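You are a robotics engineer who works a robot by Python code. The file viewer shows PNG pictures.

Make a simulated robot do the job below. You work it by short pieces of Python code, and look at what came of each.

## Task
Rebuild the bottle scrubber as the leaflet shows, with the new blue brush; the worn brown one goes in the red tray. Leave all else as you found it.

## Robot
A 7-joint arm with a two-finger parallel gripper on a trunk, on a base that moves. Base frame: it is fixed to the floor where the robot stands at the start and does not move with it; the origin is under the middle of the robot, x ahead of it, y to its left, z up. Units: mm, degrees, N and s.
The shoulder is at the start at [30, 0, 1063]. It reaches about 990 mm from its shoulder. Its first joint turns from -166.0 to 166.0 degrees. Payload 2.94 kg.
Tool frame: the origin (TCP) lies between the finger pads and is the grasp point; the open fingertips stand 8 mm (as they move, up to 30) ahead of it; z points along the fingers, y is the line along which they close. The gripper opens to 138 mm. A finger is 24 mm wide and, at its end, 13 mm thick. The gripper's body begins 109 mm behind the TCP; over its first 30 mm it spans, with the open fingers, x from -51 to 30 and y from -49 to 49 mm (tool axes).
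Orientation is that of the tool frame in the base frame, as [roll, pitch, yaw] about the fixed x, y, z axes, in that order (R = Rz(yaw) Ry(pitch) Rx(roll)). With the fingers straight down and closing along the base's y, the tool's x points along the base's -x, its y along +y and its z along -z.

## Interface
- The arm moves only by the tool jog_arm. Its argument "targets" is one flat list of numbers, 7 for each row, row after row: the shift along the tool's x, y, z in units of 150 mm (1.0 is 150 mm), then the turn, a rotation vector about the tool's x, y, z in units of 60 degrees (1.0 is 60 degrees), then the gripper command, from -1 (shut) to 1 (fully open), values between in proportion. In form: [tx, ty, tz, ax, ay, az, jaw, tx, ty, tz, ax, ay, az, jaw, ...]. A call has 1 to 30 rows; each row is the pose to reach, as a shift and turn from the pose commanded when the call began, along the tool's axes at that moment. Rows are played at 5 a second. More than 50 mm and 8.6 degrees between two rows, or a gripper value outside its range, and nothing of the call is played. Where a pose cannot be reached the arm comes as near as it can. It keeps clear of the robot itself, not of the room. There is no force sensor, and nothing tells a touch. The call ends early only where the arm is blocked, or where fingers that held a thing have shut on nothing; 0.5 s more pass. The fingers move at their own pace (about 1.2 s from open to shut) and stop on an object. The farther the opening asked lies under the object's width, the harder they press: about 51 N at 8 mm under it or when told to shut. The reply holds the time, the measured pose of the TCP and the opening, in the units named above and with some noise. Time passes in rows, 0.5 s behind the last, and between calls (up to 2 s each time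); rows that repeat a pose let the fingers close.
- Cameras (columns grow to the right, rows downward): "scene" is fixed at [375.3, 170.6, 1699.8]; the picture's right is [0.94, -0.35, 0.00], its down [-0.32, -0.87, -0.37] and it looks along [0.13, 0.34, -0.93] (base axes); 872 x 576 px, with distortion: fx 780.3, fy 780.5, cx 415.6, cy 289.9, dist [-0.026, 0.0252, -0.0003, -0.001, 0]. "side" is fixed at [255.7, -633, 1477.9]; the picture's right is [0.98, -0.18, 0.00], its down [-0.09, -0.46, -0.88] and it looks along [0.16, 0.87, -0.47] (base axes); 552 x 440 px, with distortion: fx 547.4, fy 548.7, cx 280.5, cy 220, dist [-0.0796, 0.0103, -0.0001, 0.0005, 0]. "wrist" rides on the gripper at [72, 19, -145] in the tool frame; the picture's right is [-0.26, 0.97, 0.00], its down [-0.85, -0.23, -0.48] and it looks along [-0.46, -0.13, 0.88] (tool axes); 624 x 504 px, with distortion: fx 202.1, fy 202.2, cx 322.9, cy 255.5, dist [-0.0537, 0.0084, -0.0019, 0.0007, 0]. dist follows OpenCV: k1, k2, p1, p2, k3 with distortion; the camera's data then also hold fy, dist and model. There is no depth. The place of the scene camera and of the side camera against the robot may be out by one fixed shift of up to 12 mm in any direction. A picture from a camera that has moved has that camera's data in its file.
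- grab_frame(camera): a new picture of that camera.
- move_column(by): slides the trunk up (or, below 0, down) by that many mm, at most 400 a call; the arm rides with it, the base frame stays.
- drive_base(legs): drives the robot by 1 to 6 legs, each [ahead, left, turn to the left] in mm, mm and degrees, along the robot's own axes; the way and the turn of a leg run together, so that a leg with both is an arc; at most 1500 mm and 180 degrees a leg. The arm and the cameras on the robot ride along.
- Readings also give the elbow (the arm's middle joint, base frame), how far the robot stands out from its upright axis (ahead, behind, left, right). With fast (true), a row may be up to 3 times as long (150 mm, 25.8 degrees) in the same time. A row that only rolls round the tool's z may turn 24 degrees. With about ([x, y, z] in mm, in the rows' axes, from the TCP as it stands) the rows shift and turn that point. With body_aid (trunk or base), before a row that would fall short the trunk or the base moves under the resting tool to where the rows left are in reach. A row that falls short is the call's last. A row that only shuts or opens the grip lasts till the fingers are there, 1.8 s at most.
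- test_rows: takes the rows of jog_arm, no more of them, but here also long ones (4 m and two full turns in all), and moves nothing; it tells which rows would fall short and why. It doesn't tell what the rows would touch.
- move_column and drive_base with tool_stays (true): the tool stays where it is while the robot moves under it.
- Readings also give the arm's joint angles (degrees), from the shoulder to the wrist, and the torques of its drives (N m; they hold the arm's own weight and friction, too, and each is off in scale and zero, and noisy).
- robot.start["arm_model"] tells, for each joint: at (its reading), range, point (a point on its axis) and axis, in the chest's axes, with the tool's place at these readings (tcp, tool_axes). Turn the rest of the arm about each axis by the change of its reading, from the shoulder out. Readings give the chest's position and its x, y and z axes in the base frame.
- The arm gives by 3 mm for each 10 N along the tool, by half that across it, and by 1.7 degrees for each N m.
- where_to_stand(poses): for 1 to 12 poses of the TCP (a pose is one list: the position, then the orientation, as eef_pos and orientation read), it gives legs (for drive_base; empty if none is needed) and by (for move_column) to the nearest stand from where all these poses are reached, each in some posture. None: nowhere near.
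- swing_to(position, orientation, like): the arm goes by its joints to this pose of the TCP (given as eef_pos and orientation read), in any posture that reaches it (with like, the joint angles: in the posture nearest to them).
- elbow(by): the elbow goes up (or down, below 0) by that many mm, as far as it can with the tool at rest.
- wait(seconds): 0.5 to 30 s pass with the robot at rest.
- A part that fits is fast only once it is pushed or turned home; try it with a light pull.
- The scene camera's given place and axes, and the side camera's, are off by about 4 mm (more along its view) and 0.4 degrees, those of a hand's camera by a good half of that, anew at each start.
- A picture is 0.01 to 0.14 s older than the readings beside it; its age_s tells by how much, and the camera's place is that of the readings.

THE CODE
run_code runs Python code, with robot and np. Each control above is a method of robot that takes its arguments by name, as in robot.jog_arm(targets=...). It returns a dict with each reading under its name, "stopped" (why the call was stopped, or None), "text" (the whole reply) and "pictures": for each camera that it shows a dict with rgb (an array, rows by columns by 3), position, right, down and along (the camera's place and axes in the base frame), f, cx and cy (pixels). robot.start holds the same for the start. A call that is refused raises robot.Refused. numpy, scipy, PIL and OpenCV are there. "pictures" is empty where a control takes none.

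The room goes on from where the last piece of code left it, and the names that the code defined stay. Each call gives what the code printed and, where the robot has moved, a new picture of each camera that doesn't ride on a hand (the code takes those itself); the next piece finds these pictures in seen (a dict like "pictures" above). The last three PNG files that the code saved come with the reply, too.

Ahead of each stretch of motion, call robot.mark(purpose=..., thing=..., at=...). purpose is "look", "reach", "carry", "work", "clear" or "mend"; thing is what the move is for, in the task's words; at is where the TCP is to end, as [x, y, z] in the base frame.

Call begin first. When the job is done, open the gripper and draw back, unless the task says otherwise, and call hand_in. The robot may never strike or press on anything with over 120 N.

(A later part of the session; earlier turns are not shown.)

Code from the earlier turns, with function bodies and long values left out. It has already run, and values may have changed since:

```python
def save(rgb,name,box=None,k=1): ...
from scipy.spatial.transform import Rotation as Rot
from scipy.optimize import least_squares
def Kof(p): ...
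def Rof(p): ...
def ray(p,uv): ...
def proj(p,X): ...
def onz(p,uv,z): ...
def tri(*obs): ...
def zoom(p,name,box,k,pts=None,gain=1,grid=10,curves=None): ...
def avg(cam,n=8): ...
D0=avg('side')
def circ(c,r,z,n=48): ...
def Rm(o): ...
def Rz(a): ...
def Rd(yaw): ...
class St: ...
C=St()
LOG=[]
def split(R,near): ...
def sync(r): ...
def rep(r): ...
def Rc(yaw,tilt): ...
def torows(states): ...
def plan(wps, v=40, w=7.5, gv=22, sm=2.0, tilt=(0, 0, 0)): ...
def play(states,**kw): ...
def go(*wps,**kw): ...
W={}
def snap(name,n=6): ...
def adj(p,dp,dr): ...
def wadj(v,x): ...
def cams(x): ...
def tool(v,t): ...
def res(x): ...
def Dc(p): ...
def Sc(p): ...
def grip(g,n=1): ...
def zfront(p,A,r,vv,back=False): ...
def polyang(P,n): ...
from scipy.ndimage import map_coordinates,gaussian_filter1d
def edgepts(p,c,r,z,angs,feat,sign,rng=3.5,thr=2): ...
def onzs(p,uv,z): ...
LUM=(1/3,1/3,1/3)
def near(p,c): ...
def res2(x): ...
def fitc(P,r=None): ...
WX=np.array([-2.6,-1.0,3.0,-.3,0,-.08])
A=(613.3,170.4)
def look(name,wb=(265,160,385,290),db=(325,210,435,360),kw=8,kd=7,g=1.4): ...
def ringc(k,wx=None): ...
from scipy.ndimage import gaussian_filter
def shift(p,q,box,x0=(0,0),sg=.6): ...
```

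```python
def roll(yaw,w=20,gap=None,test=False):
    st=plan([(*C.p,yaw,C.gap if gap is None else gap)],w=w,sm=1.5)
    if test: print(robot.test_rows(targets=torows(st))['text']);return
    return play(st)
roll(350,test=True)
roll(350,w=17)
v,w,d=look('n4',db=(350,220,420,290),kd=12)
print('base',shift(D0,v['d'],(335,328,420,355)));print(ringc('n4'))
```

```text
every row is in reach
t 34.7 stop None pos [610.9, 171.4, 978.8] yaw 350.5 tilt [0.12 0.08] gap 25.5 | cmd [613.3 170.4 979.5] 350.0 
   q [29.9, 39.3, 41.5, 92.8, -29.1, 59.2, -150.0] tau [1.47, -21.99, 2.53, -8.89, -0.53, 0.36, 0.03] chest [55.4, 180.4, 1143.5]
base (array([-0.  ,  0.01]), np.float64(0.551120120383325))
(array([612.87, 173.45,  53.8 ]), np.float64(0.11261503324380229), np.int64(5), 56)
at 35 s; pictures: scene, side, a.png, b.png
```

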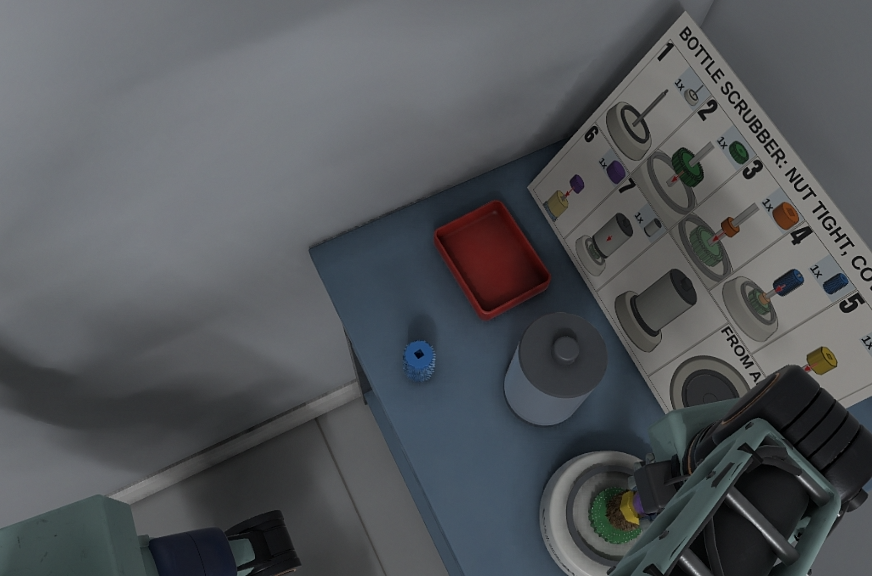

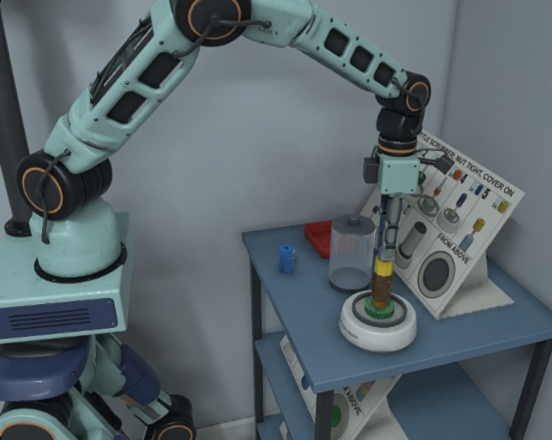

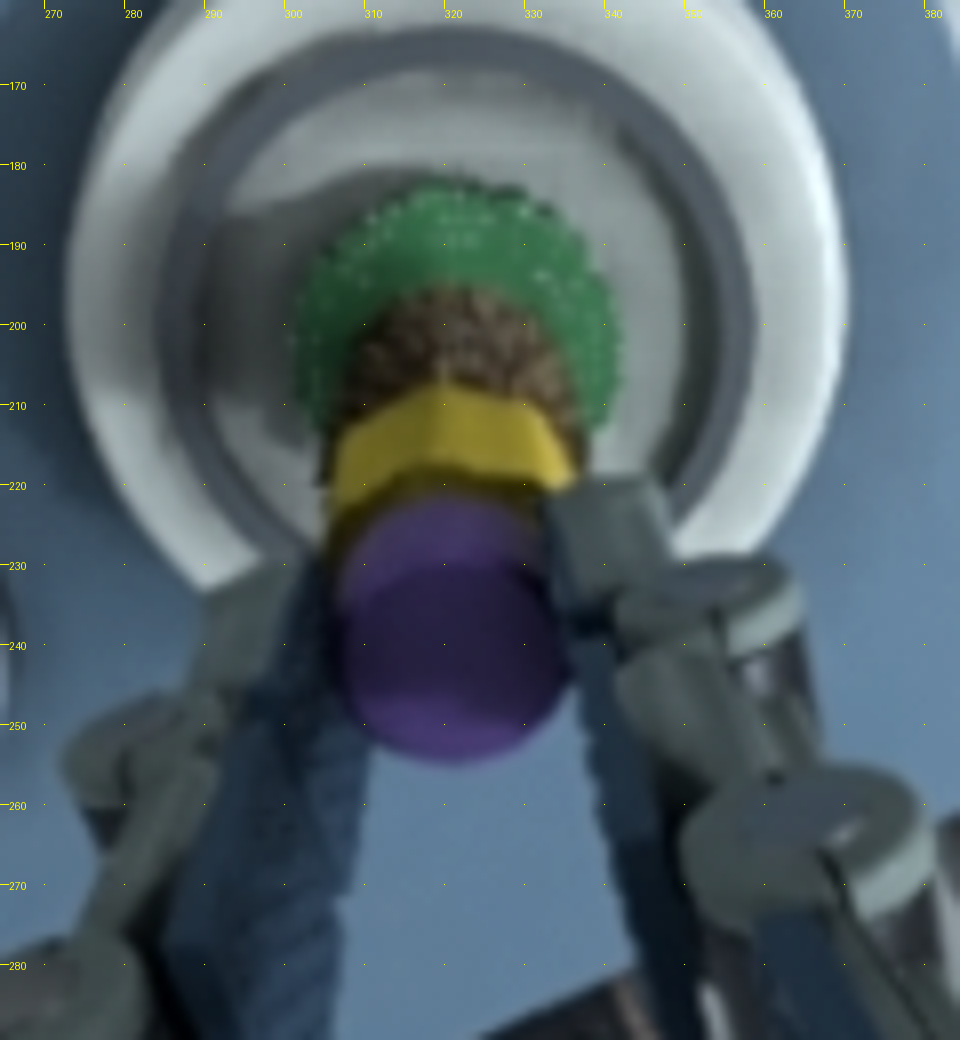

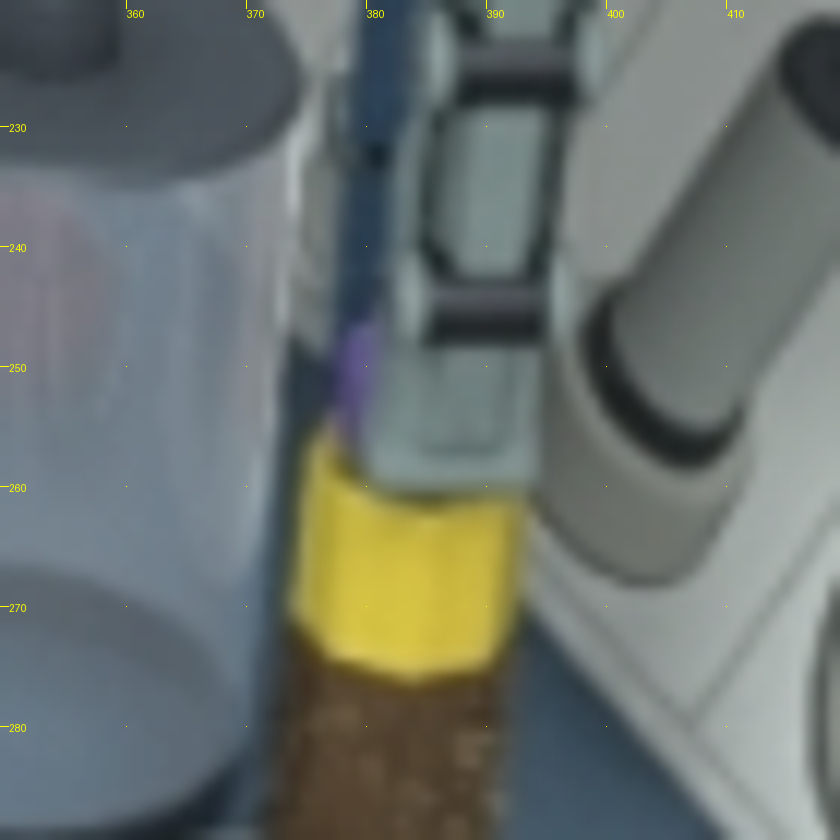

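```python
AM=robot.start['arm_model']
def fk(q):
    P=np.array(AM['point']+[AM['tcp']],float);Ax=np.array(AM['axis'],float)
    for i in range(7):
        R=Rot.from_rotvec(Ax[i]/np.linalg.norm(Ax[i])*np.radians(q[i]-AM['at'][i])).as_matrix()
        P[i+1:]=(P[i+1:]-P[i])@R.T+P[i];Ax[i+1:]=Ax[i+1:]@R.T
    return P/1000,Ax
def Jt(q,k,n,off=0):
    P,Ax=fk(q);J=np.cross(Ax,P[k]+off*Ax[6]-P[:7]);J[n:]=0;return J
def Gf(q): return np.stack([Jt(q,3,3)[:,2],Jt(q,5,5)[:,2]],1)
free=[0,1,2,3,7,8]
def fitG():
    global GM
    GM=np.linalg.lstsq(np.concatenate([Gf(LOG[i][5]) for i in free]),np.concatenate([LOG[i][6] for i in free]),rcond=None)[0]
fitG()
def force(i=-1):
    q,t=LOG[i][5],np.array(LOG[i][6]);e=t-Gf(q)@GM;wt=1/np.array([.4,.6,.3,.4,.08,.08,.08])
    return -np.linalg.lstsq(Jt(q,7,7,.025)*wt[:,None],e*wt,rcond=None)[0]
for i in range(len(LOG)): print(i,'F on hand',force(i),'meas-cmd',LOG[i][2]-LOG[i][0],'fk-cmd',fk(LOG[i][5])[0][7]*1000+[55,179.3,1142.6]-LOG[i][0])
```

```text
0 F on hand [-0.09  0.29 -0.96] meas-cmd [0. 0. 0.] fk-cmd [ 55.62 178.22  -0.01]
1 F on hand [-0.27  0.04 -0.26] meas-cmd [0.6 0.  1.5] fk-cmd [ 55.39 179.22   1.7 ]
2 F on hand [0.02 0.05 0.42] meas-cmd [ 0.1 -1.7  1.4] fk-cmd [-0.2  -1.39  1.5 ]
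3 F on hand [-0.25  0.08  0.71] meas-cmd [0.3 0.2 0.4] fk-cmd [-0.53  0.52  0.58]
4 F on hand [ 0.03  0.12 -0.13] meas-cmd [-1.   0.9  0.4] fk-cmd [-0.29  0.73  0.44]
5 F on hand [-0.08  0.13 -1.6 ] meas-cmd [0.4 1.  1.1] fk-cmd [-0.16  0.69  0.31]
6 F on hand [-0.08 -0.08  2.13] meas-cmd [-0.3  0.   1.5] fk-cmd [-0.03  0.11  1.8 ]
7 F on hand [-0.07  0.24 -0.54] meas-cmd [-0.8 -0.9  0.5] fk-cmd [-0.92  0.89  0.74]
8 F on hand [-0.14 -0.48  1.26] meas-cmd [-0.1  1.1  1. ] fk-cmd [-0.91  0.37  0.93]
9 F on hand [ 0.16 -0.22  2.94] meas-cmd [-0.2  0.7  1.2] fk-cmd [-0.08  1.09  0.62]
10 F on hand [ 0.04 -0.32 -0.18] meas-cmd [0.1 0.7 0.8] fk-cmd [-0.02  1.56  0.53]
11 F on hand [ 1.27  2.53 -5.49] meas-cmd [-0.4  0.9 -1. ] fk-cmd [-0.07  1.28 -0.81]
12 F on hand [ 0.34  3.04 -1.64] meas-cmd [-2.4  1.  -0.7] fk-cmd [-0.29  0.5   0.05]
at 35 s; pictures: none, as the robot has not moved
```

```python
def st_(): print('F',force(),'fk-cmd',fk(LOG[-1][5])[0][7]*1000+[55,179.3,1142.6]-LOG[-1][0])
robot.mark(purpose='work',thing='nut',at=[*A,982.5])
go((*A,982.5,350,13),v=2,sm=1);st_()
v,w,d=look('n5',db=(350,220,420,290),kd=12)
print('finger',shift(W['n4']['d'],v['d'],(382,222,396,258)),'base',shift(D0,v['d'],(335,328,420,355)))
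```

```text
t 35.4 stop None pos [610.9, 171.4, 978.8] yaw 350.5 tilt [0.23 0.16] gap 25.5 | cmd [613.3 170.4 982.5] 350.0 
   q [30.0, 39.3, 41.6, 92.9, -29.0, 59.2, -150.2] tau [1.86, -25.4, 3.03, -11.07, -0.47, 0.49, 0.06] chest [56.0, 180.4, 1143.4]
F [ 0.74  3.36 -8.75] fk-cmd [-1.09  0.99 -3.15]
finger (array([ 0.19, -0.02]), np.float64(1.4320763449732776)) base (array([0.  , 0.01]), np.float64(0.562095556010183))
at 35 s; pictures: scene, side, a.png, b.png
```

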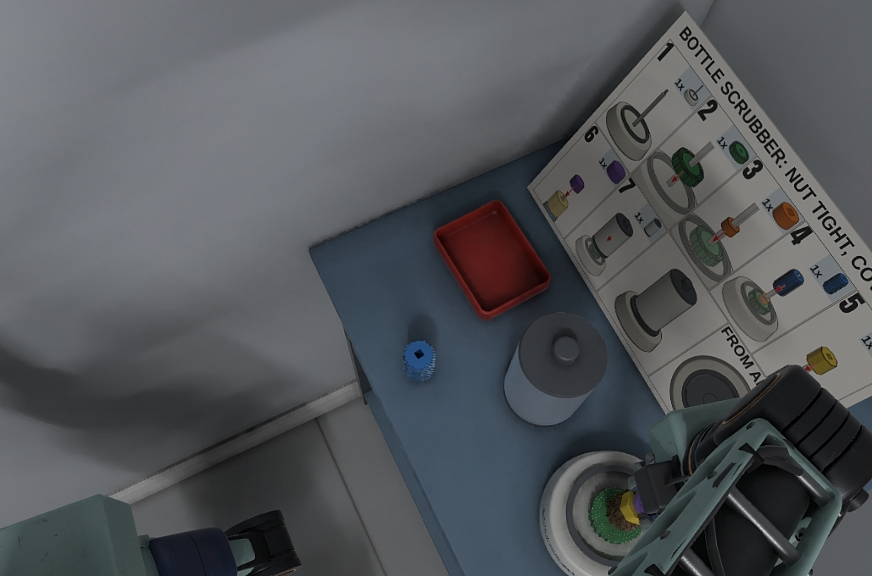

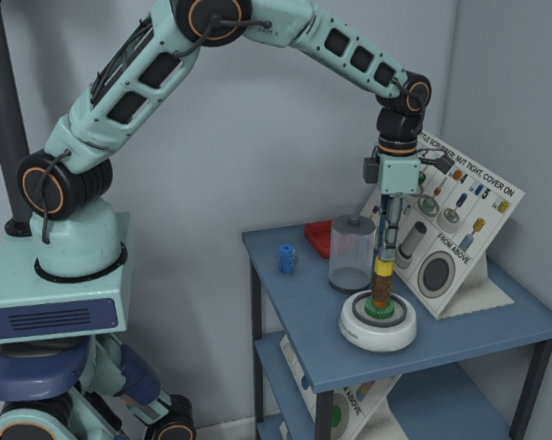

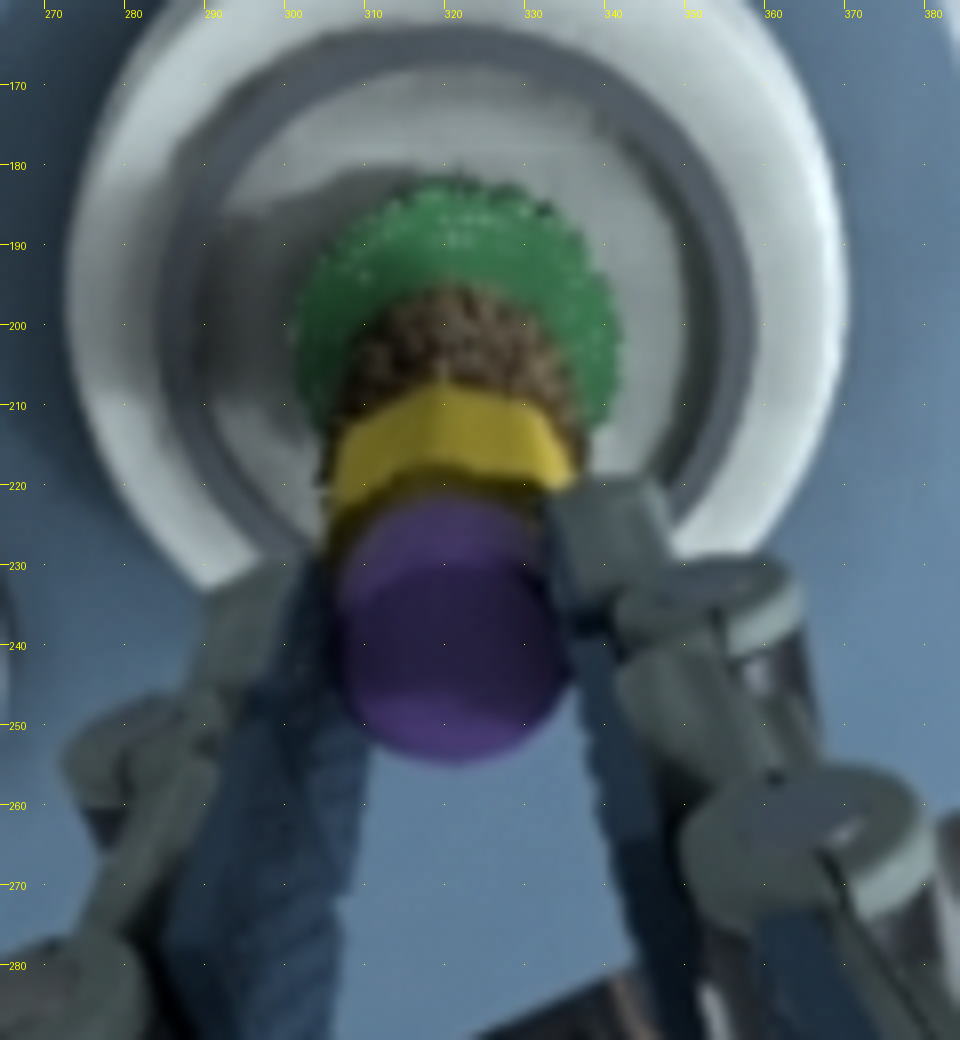

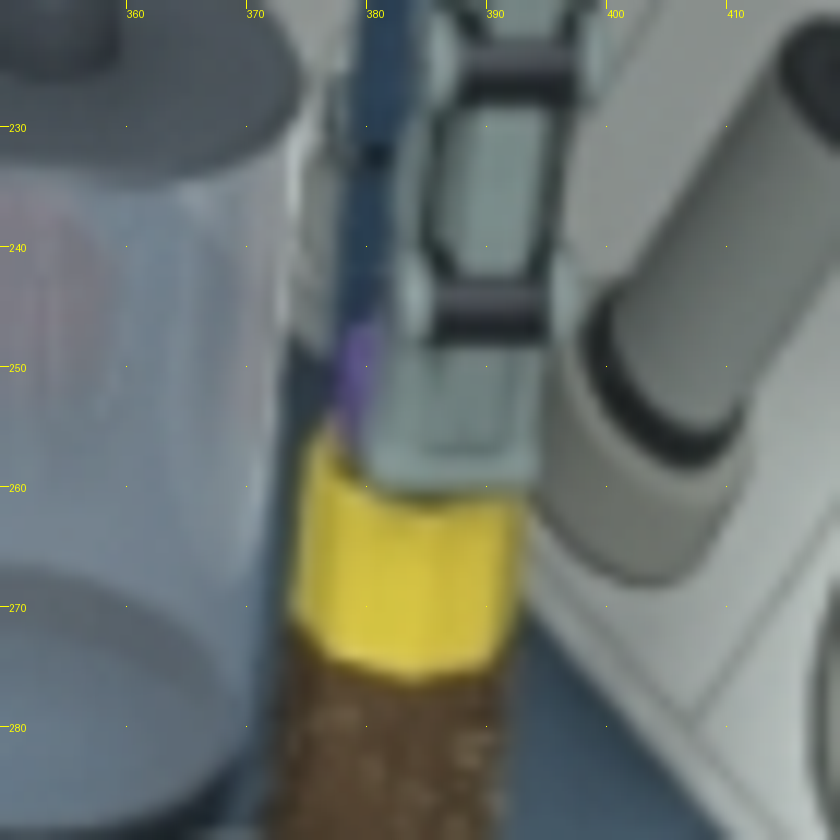

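```python
A=(613.4,170.9)
robot.mark(purpose='work',thing='nut',at=[*A,978.5])
go((*A,978.5,350,40),gv=14,sm=1)
roll(20,w=23)
v=snap('n6')
print('nut rise',shift(W['n0']['d'],v['d'],(377,246,386,256)))
grip(13);st_()
v,w,d=look('n7',db=(350,220,420,290),kd=12)
print('nut rise',shift(W['n1']['d'],v['d'],(376,243,386,256)),'finger',shift(W['n1']['d'],v['d'],(386,222,402,258)))
```

```text
t 36.5 stop None pos [615.1, 170.1, 979.8] yaw 350.1 tilt [-0.16  0.23] gap 40.3 | cmd [613.4 170.9 978.5] 350.0 
   q [29.5, 39.5, 41.3, 92.5, -29.3, 59.5, -149.6] tau [-0.27, -20.03, 2.96, -8.34, -0.08, -0.02, 0.07] chest [54.7, 179.6, 1142.2]
t 40.1 stop None pos [615.1, 170.4, 980.2] yaw 19.8 tilt [ 0.03 -0.09] gap 40.3 | cmd [613.4 170.9 978.5] 20.0 
   q [-22.0, 36.6, -32.3, 92.7, 22.3, 57.3, 142.8] tau [-0.51, -20.83, -1.98, -8.4, -0.06, -0.06, 0.06] chest [54.9, 179.6, 1142.2]
nut rise (array([-0.29, -0.13]), np.float64(11.482280127894043))
t 40.8 stop None pos [610.5, 171.5, 979.6] yaw 20.3 tilt [0.19 0.07] gap 25.7 | cmd [613.4 170.9 978.5] 20.0 
   q [-21.9, 36.5, -32.1, 92.8, 22.2, 57.2, 142.4] tau [-0.04, -20.02, -1.94, -9.29, -0.01, -0.17, 0.09] chest [54.7, 179.6, 1142.2]
F [-0.74 -0.61  1.1 ] fk-cmd [-0.54  0.33  0.92]
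nut rise (array([-0.01, -0.26]), np.float64(2.5769350200120744)) finger (array([-0.03, -0.38]), np.float64(2.047405990904985))
at 41 s; pictures: scene, side, a.png, b.png
```

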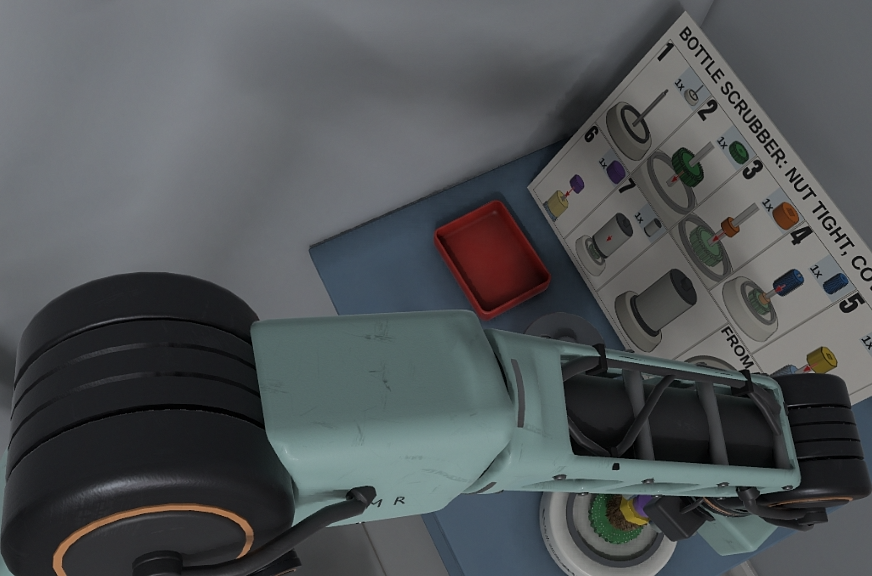

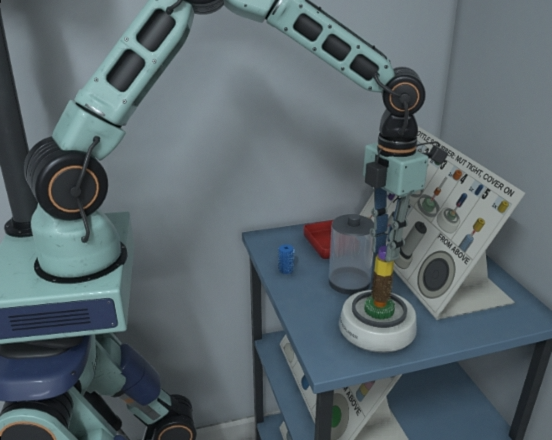

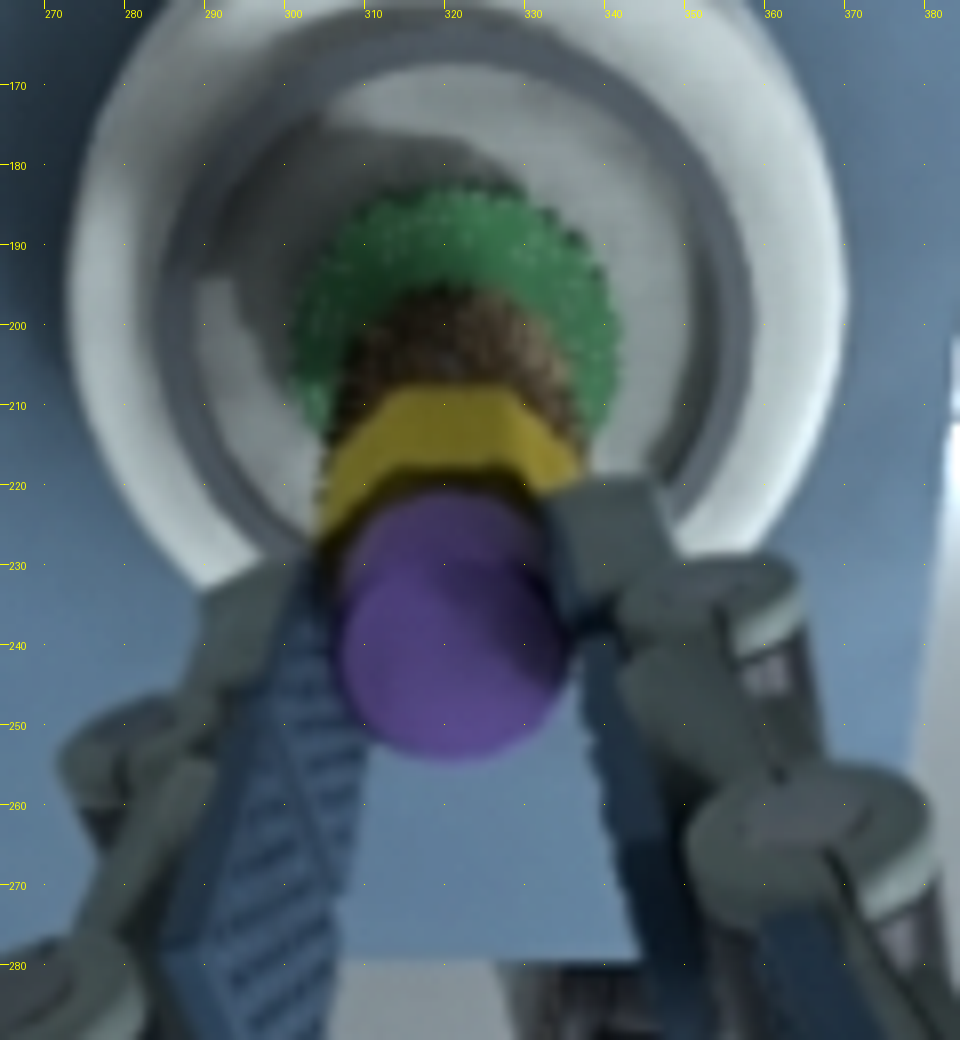

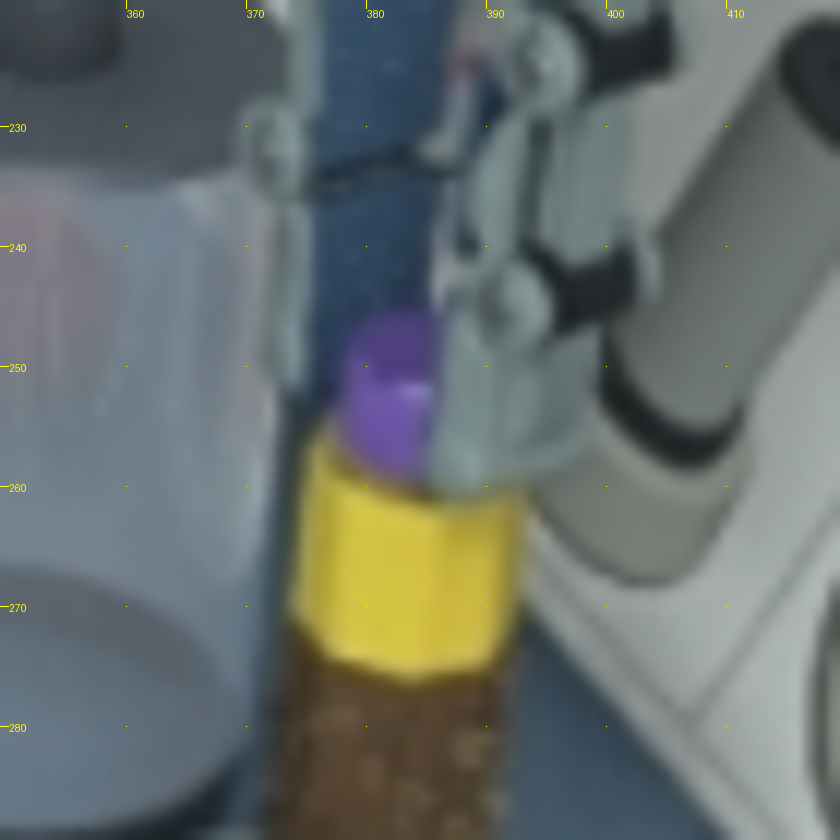

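```python
def stroke(z,yaw,w=20):
    sg=np.sign(yaw-C.yaw);p0=C.p.copy();p1=np.r_[C.p[:2],z]
    S=[np.r_[(p0+p1)/2,C.yaw+4*sg,C.gap,C.tilt],np.r_[p1,C.yaw+12*sg,C.gap,C.tilt]]
    y0=C.yaw+12*sg;y1=yaw-6*sg;n=int(np.ceil(abs(y1-y0)/w))
    S+=[np.r_[p1,y,C.gap,C.tilt] for y in list(np.linspace(y0,y1,n+1)[1:])+[yaw]]
    return play(np.array(S))
robot.mark(purpose='work',thing='nut',at=[*A,981.5])
stroke(981.5,200);st_()
v,w,d=look('n8',db=(350,220,420,290),kd=12)
print('nut rise',shift(W['n1']['d'],v['d'],(376,243,386,256)),'finger',shift(W['n1']['d'],v['d'],(386,222,402,258)))
```

```text
t 43.6 stop None pos [614.1, 170.9, 979.7] yaw 200.1 tilt [-0.04  0.41] gap 25.7 | cmd [613.4 170.9 981.5] 200.0 
   q [6.2, 33.0, 7.5, 92.5, -5.2, 55.0, -17.1] tau [0.16, -24.91, 0.83, -10.36, -0.15, 0.21, 0.04] chest [55.0, 178.7, 1143.1]
F [ 0.72  0.52 -7.16] fk-cmd [-0.01  0.64 -1.24]
nut rise (array([ 0.36, -0.43]), np.float64(3.5359564547735975)) finger (array([ 0.53, -1.05]), np.float64(4.936773473167257))
at 44 s; pictures: scene, side, a.png, b.png
```

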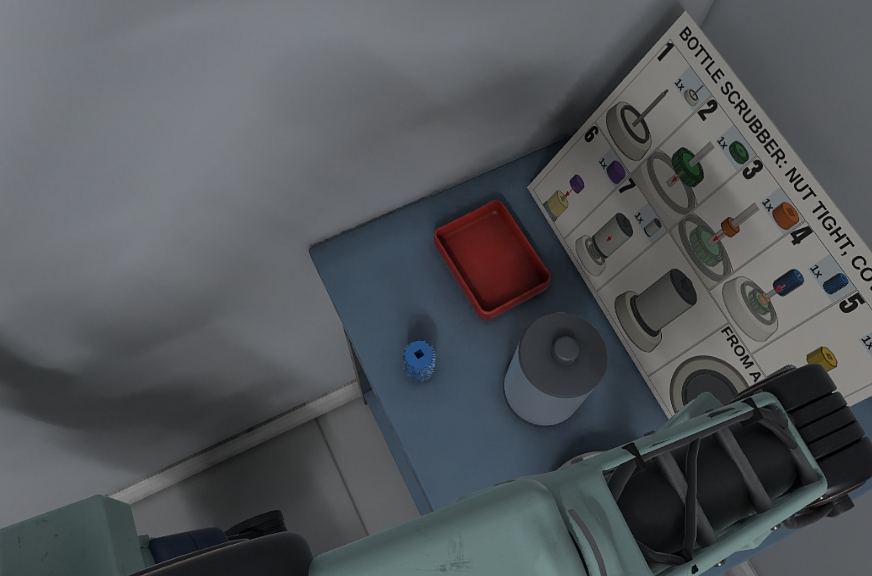

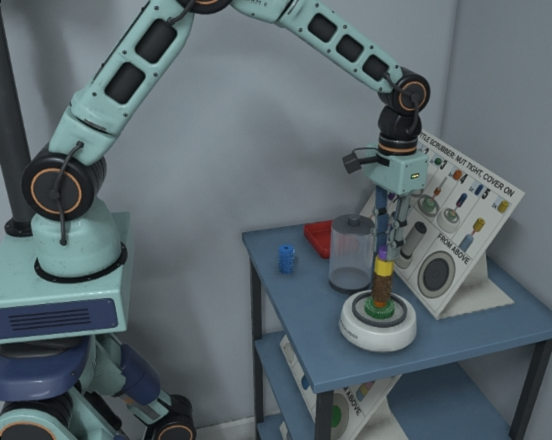

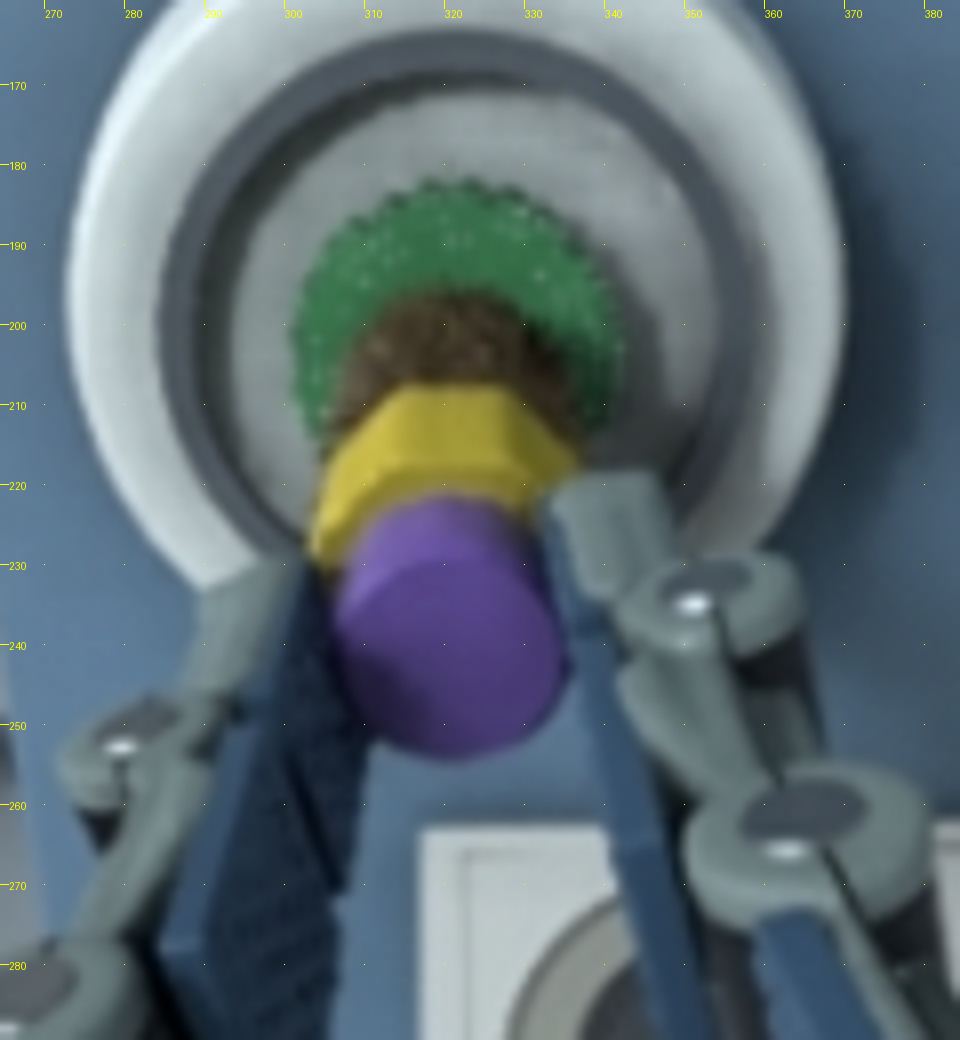

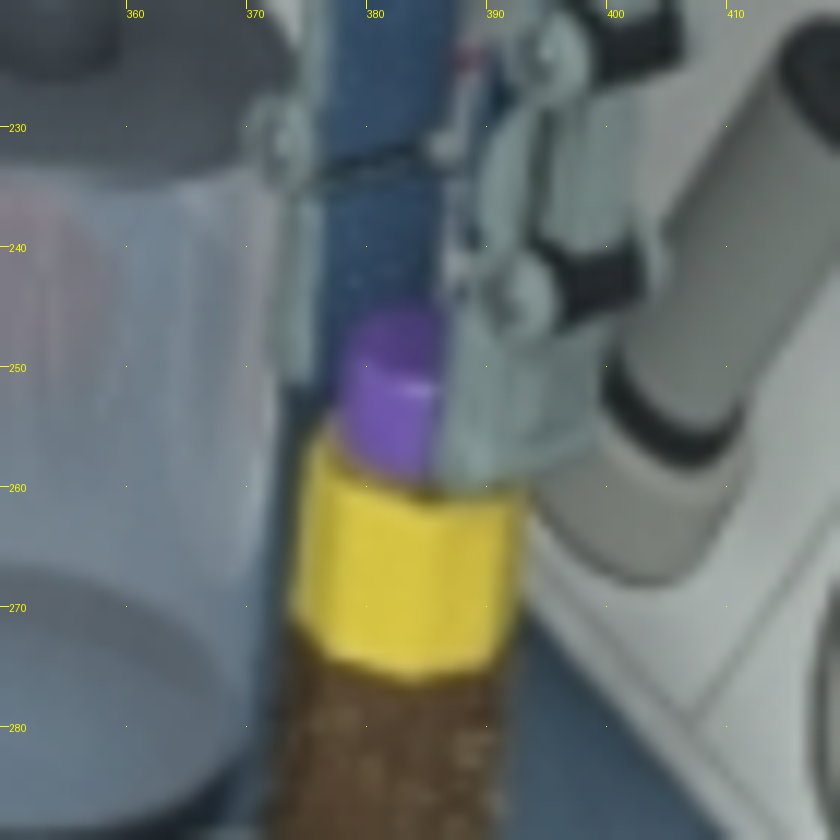

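```python
stroke(982.3,350);st_()
v,w,d=look('n9',db=(350,220,420,290),kd=12)
print('finger',shift(W['n4']['d'],v['d'],(382,222,396,258),x0=(0,-1)),'base',shift(D0,v['d'],(335,328,420,355)))
```

```text
t 45.9 stop None pos [612.1, 170.3, 980.0] yaw 350.1 tilt [0.13 0.18] gap 25.7 | cmd [613.4 170.9 982.3] 350.0 
   q [30.2, 39.5, 42.1, 92.7, -29.5, 59.6, -149.5] tau [1.03, -24.19, 3.24, -12.99, -0.6, -0.32, 0.06] chest [54.8, 178.9, 1143.4]
F [-2.17  2.81 -7.59] fk-cmd [-0.78  0.36 -2.16]
finger (array([-0.04, -0.56]), np.float64(1.5778259412517817)) base (array([0.  , 0.01]), np.float64(0.5592338689507345))
at 46 s; pictures: scene, side, a.png, b.png
```

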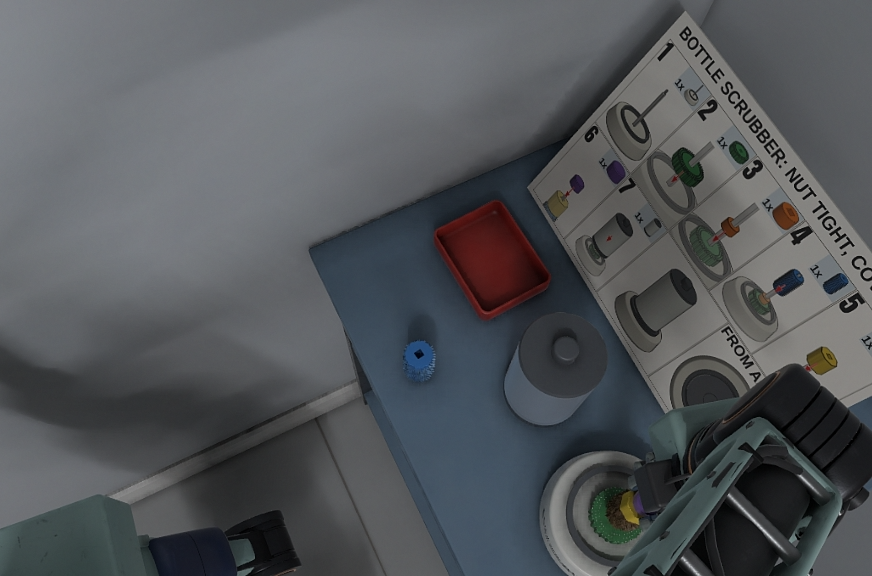

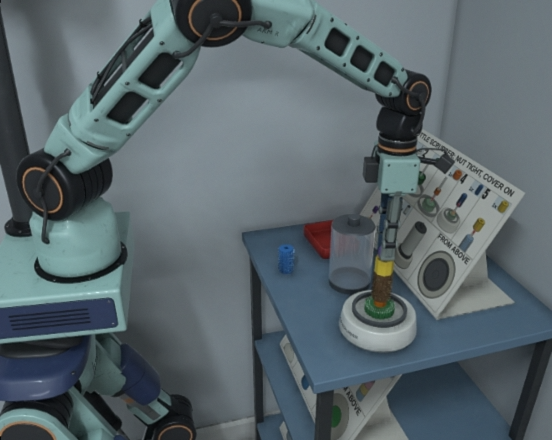

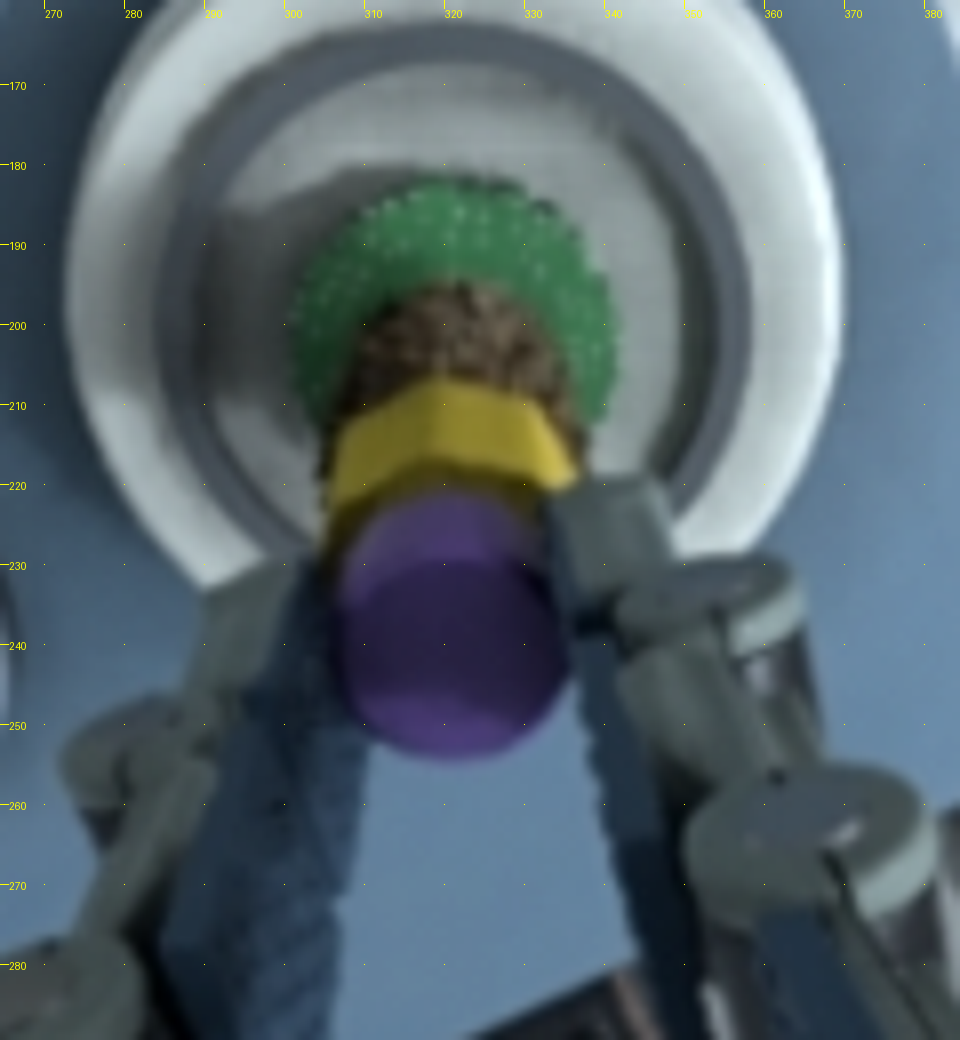

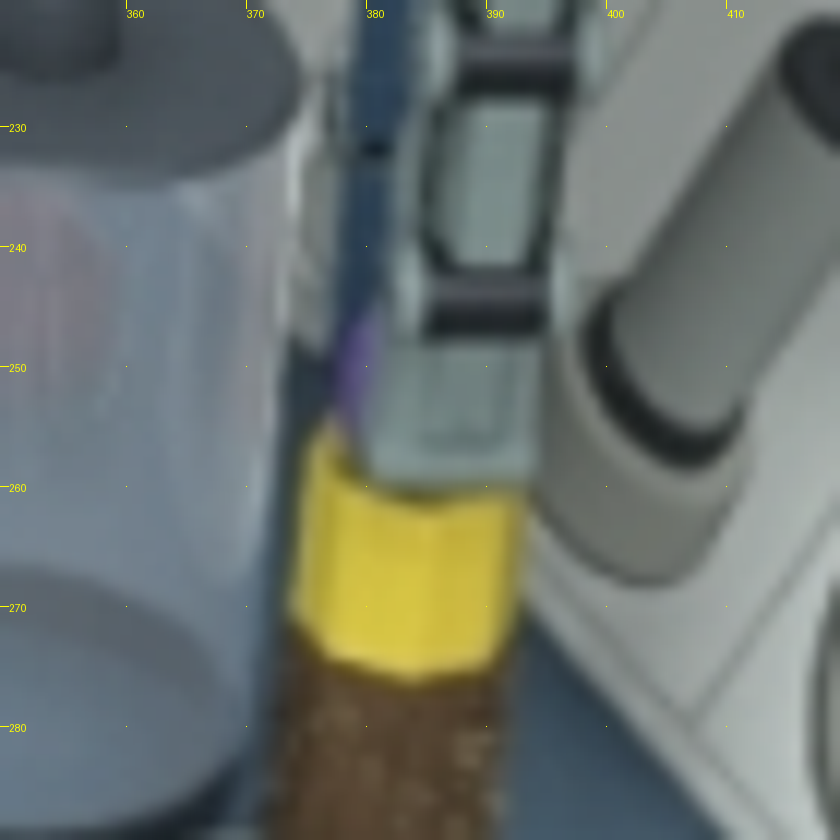

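```python
robot.mark(purpose='work',thing='nut',at=[*A,982.5])
go((*A,979.3,350,40),gv=14,sm=1)
roll(20,w=23)
v=snap('n10')
print('nut rise',shift(W['n6']['d'],v['d'],(377,243,388,256)),shift(W['n6']['w'],v['w'],(310,240,334,260)),shift(W['n6']['w'],v['w'],(305,200,335,216)))
grip(13);st_()
v=snap('n11')
print('nut rise',shift(W['n1']['d'],v['d'],(376,243,386,256)),'finger',shift(W['n1']['d'],v['d'],(386,222,402,258)))
stroke(982.5,200);st_()
v,w,d=look('n12',db=(350,220,420,290),kd=12)
print('nut rise',shift(W['n1']['d'],v['d'],(376,243,386,256)),'finger',shift(W['n1']['d'],v['d'],(386,222,402,258),x0=(0,-1.5)))
```

```text
t 47.0 stop None pos [613.7, 171.0, 979.3] yaw 350.3 tilt [0.13 0.18] gap 39.8 | cmd [613.4 170.9 979.3] 350.0 
   q [30.2, 39.6, 42.1, 92.7, -29.6, 59.5, -149.6] tau [-0.33, -19.87, 3.06, -8.51, -0.05, 0.01, 0.1] chest [54.5, 178.7, 1143.4]
t 50.6 stop None pos [614.1, 171.2, 979.4] yaw 19.7 tilt [0.15 0.16] gap 39.8 | cmd [613.4 170.9 979.3] 20.0 
   q [-22.4, 36.9, -33.0, 92.6, 22.9, 57.5, 142.4] tau [-0.5, -20.94, -2.22, -8.24, -0.14, -0.1, 0.07] chest [54.6, 178.8, 1143.4]
nut rise (array([ 0.13, -0.48]), np.float64(2.0549537963870543)) (array([-0.12,  0.4 ]), np.float64(0.932543522105266)) (array([ 0.03, -0.16]), np.float64(2.8028390033811963))
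t 51.6 stop None pos [613.7, 171.4, 979.5] yaw 20.3 tilt [0.15 0.16] gap 26.1 | cmd [613.4 170.9 979.3] 20.0 
   q [-22.4, 36.8, -32.9, 92.7, 22.8, 57.5, 141.9] tau [0.65, -20.48, -2.25, -8.88, -0.21, -0.21, 0.04] chest [54.4, 179.4, 1143.1]
F [-0.58  0.18  1.17] fk-cmd [-0.71  0.26 -0.19]
nut rise (array([ 0.06, -0.71]), np.float64(3.5078008089001527)) finger (array([ 0.19, -0.6 ]), np.float64(2.967132570769215))
t 54.4 stop None pos [612.9, 172.0, 980.1] yaw 200.2 tilt [-0.09 -0.03] gap 26.1 | cmd [613.4 170.9 982.5] 200.0 
   q [5.8, 32.9, 6.9, 92.7, -4.6, 54.8, -17.5] tau [0.52, -26.04, 0.87, -13.98, -0.12, -0.23, 0.08] chest [54.4, 179.9, 1144.0]
F [ -0.98   0.52 -12.06] fk-cmd [-0.57  1.19 -2.66]
nut rise (array([ 0.25, -0.76]), np.float64(4.306267179491848)) finger (array([ 0.31, -0.98]), np.float64(4.284383848219794))
at 54 s; pictures: scene, side, a.png, b.png
```

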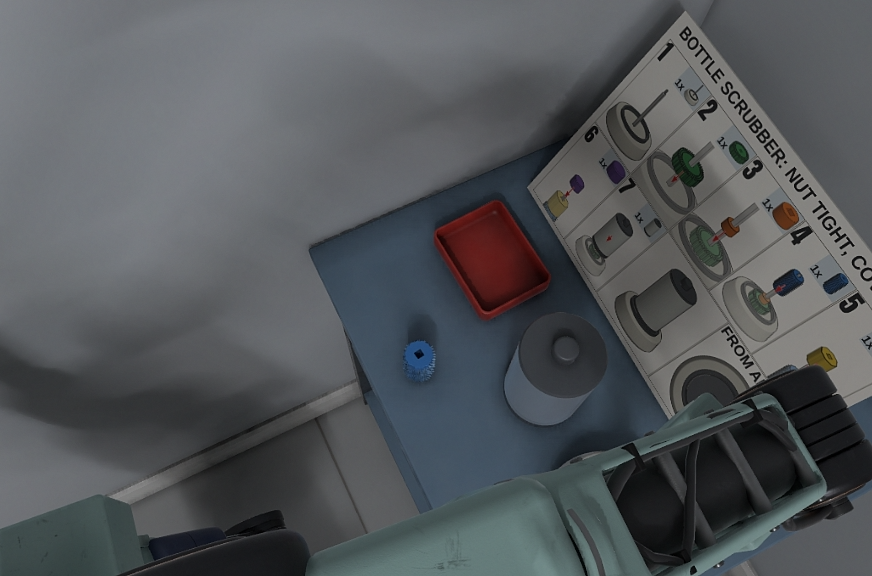

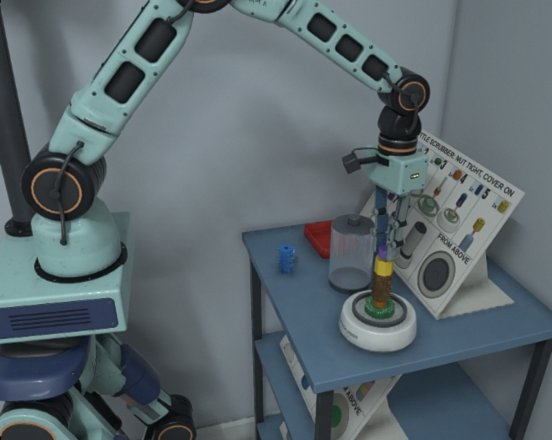

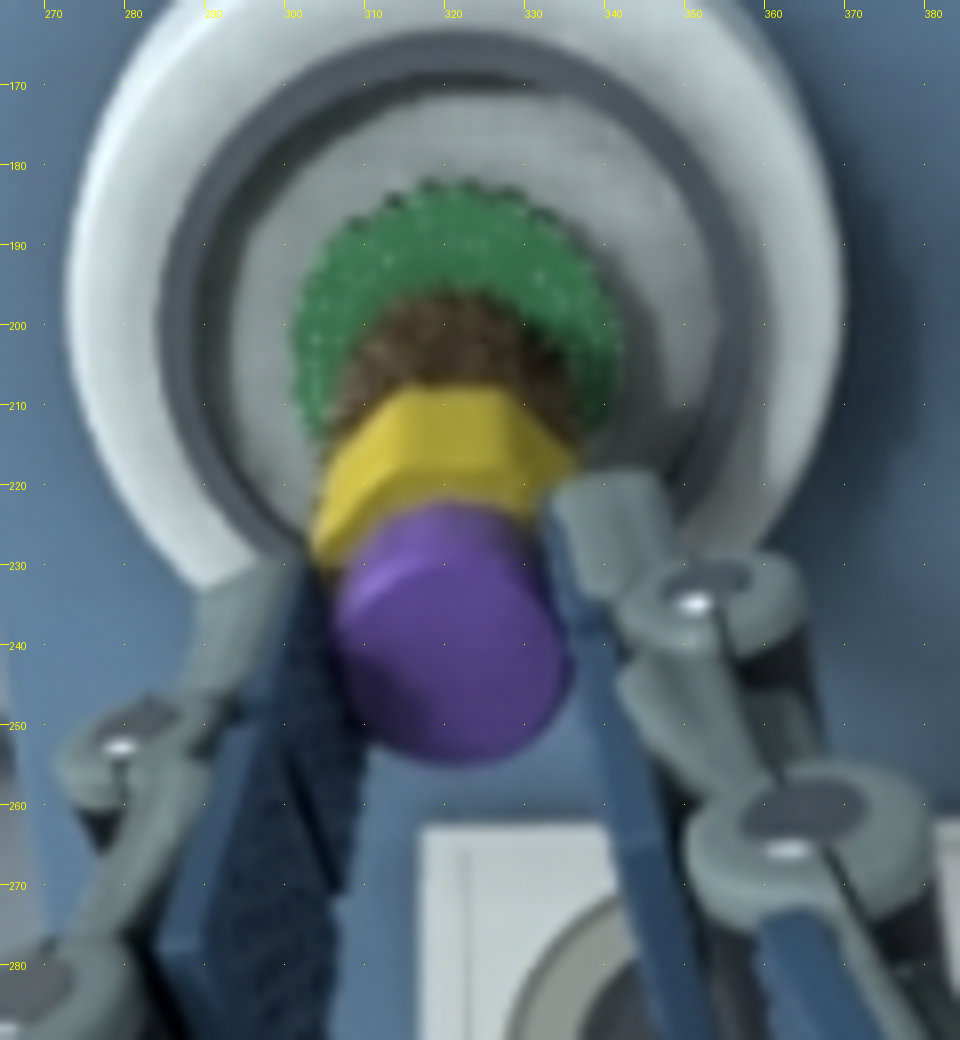

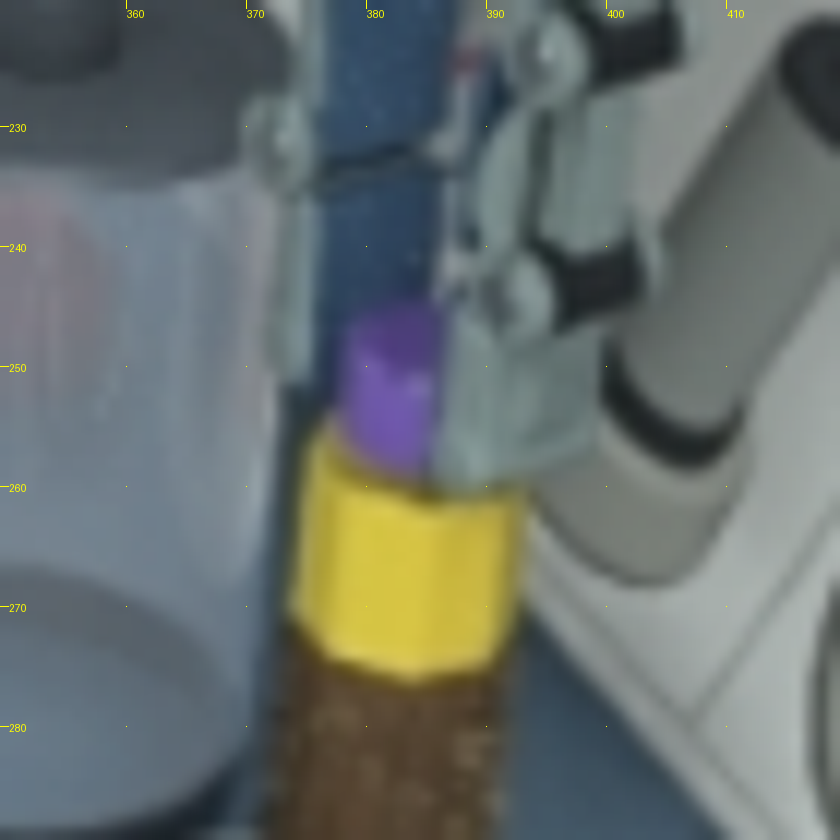

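```python
stroke(982.5,350);st_()
v,w,d=look('n13',db=(350,220,420,290),kd=12)
print('finger',shift(W['n4']['d'],v['d'],(382,222,396,258),x0=(0,-1)),'base',shift(D0,v['d'],(335,328,420,355)))
```

```text
t 56.7 stop None pos [612.5, 171.8, 980.5] yaw 350.3 tilt [0.15 0.28] gap 26.1 | cmd [613.4 170.9 982.5] 350.0 
   q [29.9, 39.4, 41.6, 92.6, -29.0, 59.5, -150.0] tau [0.64, -24.56, 3.4, -12.98, -0.49, -0.33, 0.05] chest [55.2, 179.7, 1143.4]
F [-2.03  2.4  -8.12] fk-cmd [-0.53  0.56 -2.49]
finger (array([ 0.15, -0.62]), np.float64(1.7241349671419612)) base (array([-0.01,  0.04]), np.float64(0.7824121923029913))
at 57 s; pictures: scene, side, a.png, b.png
```

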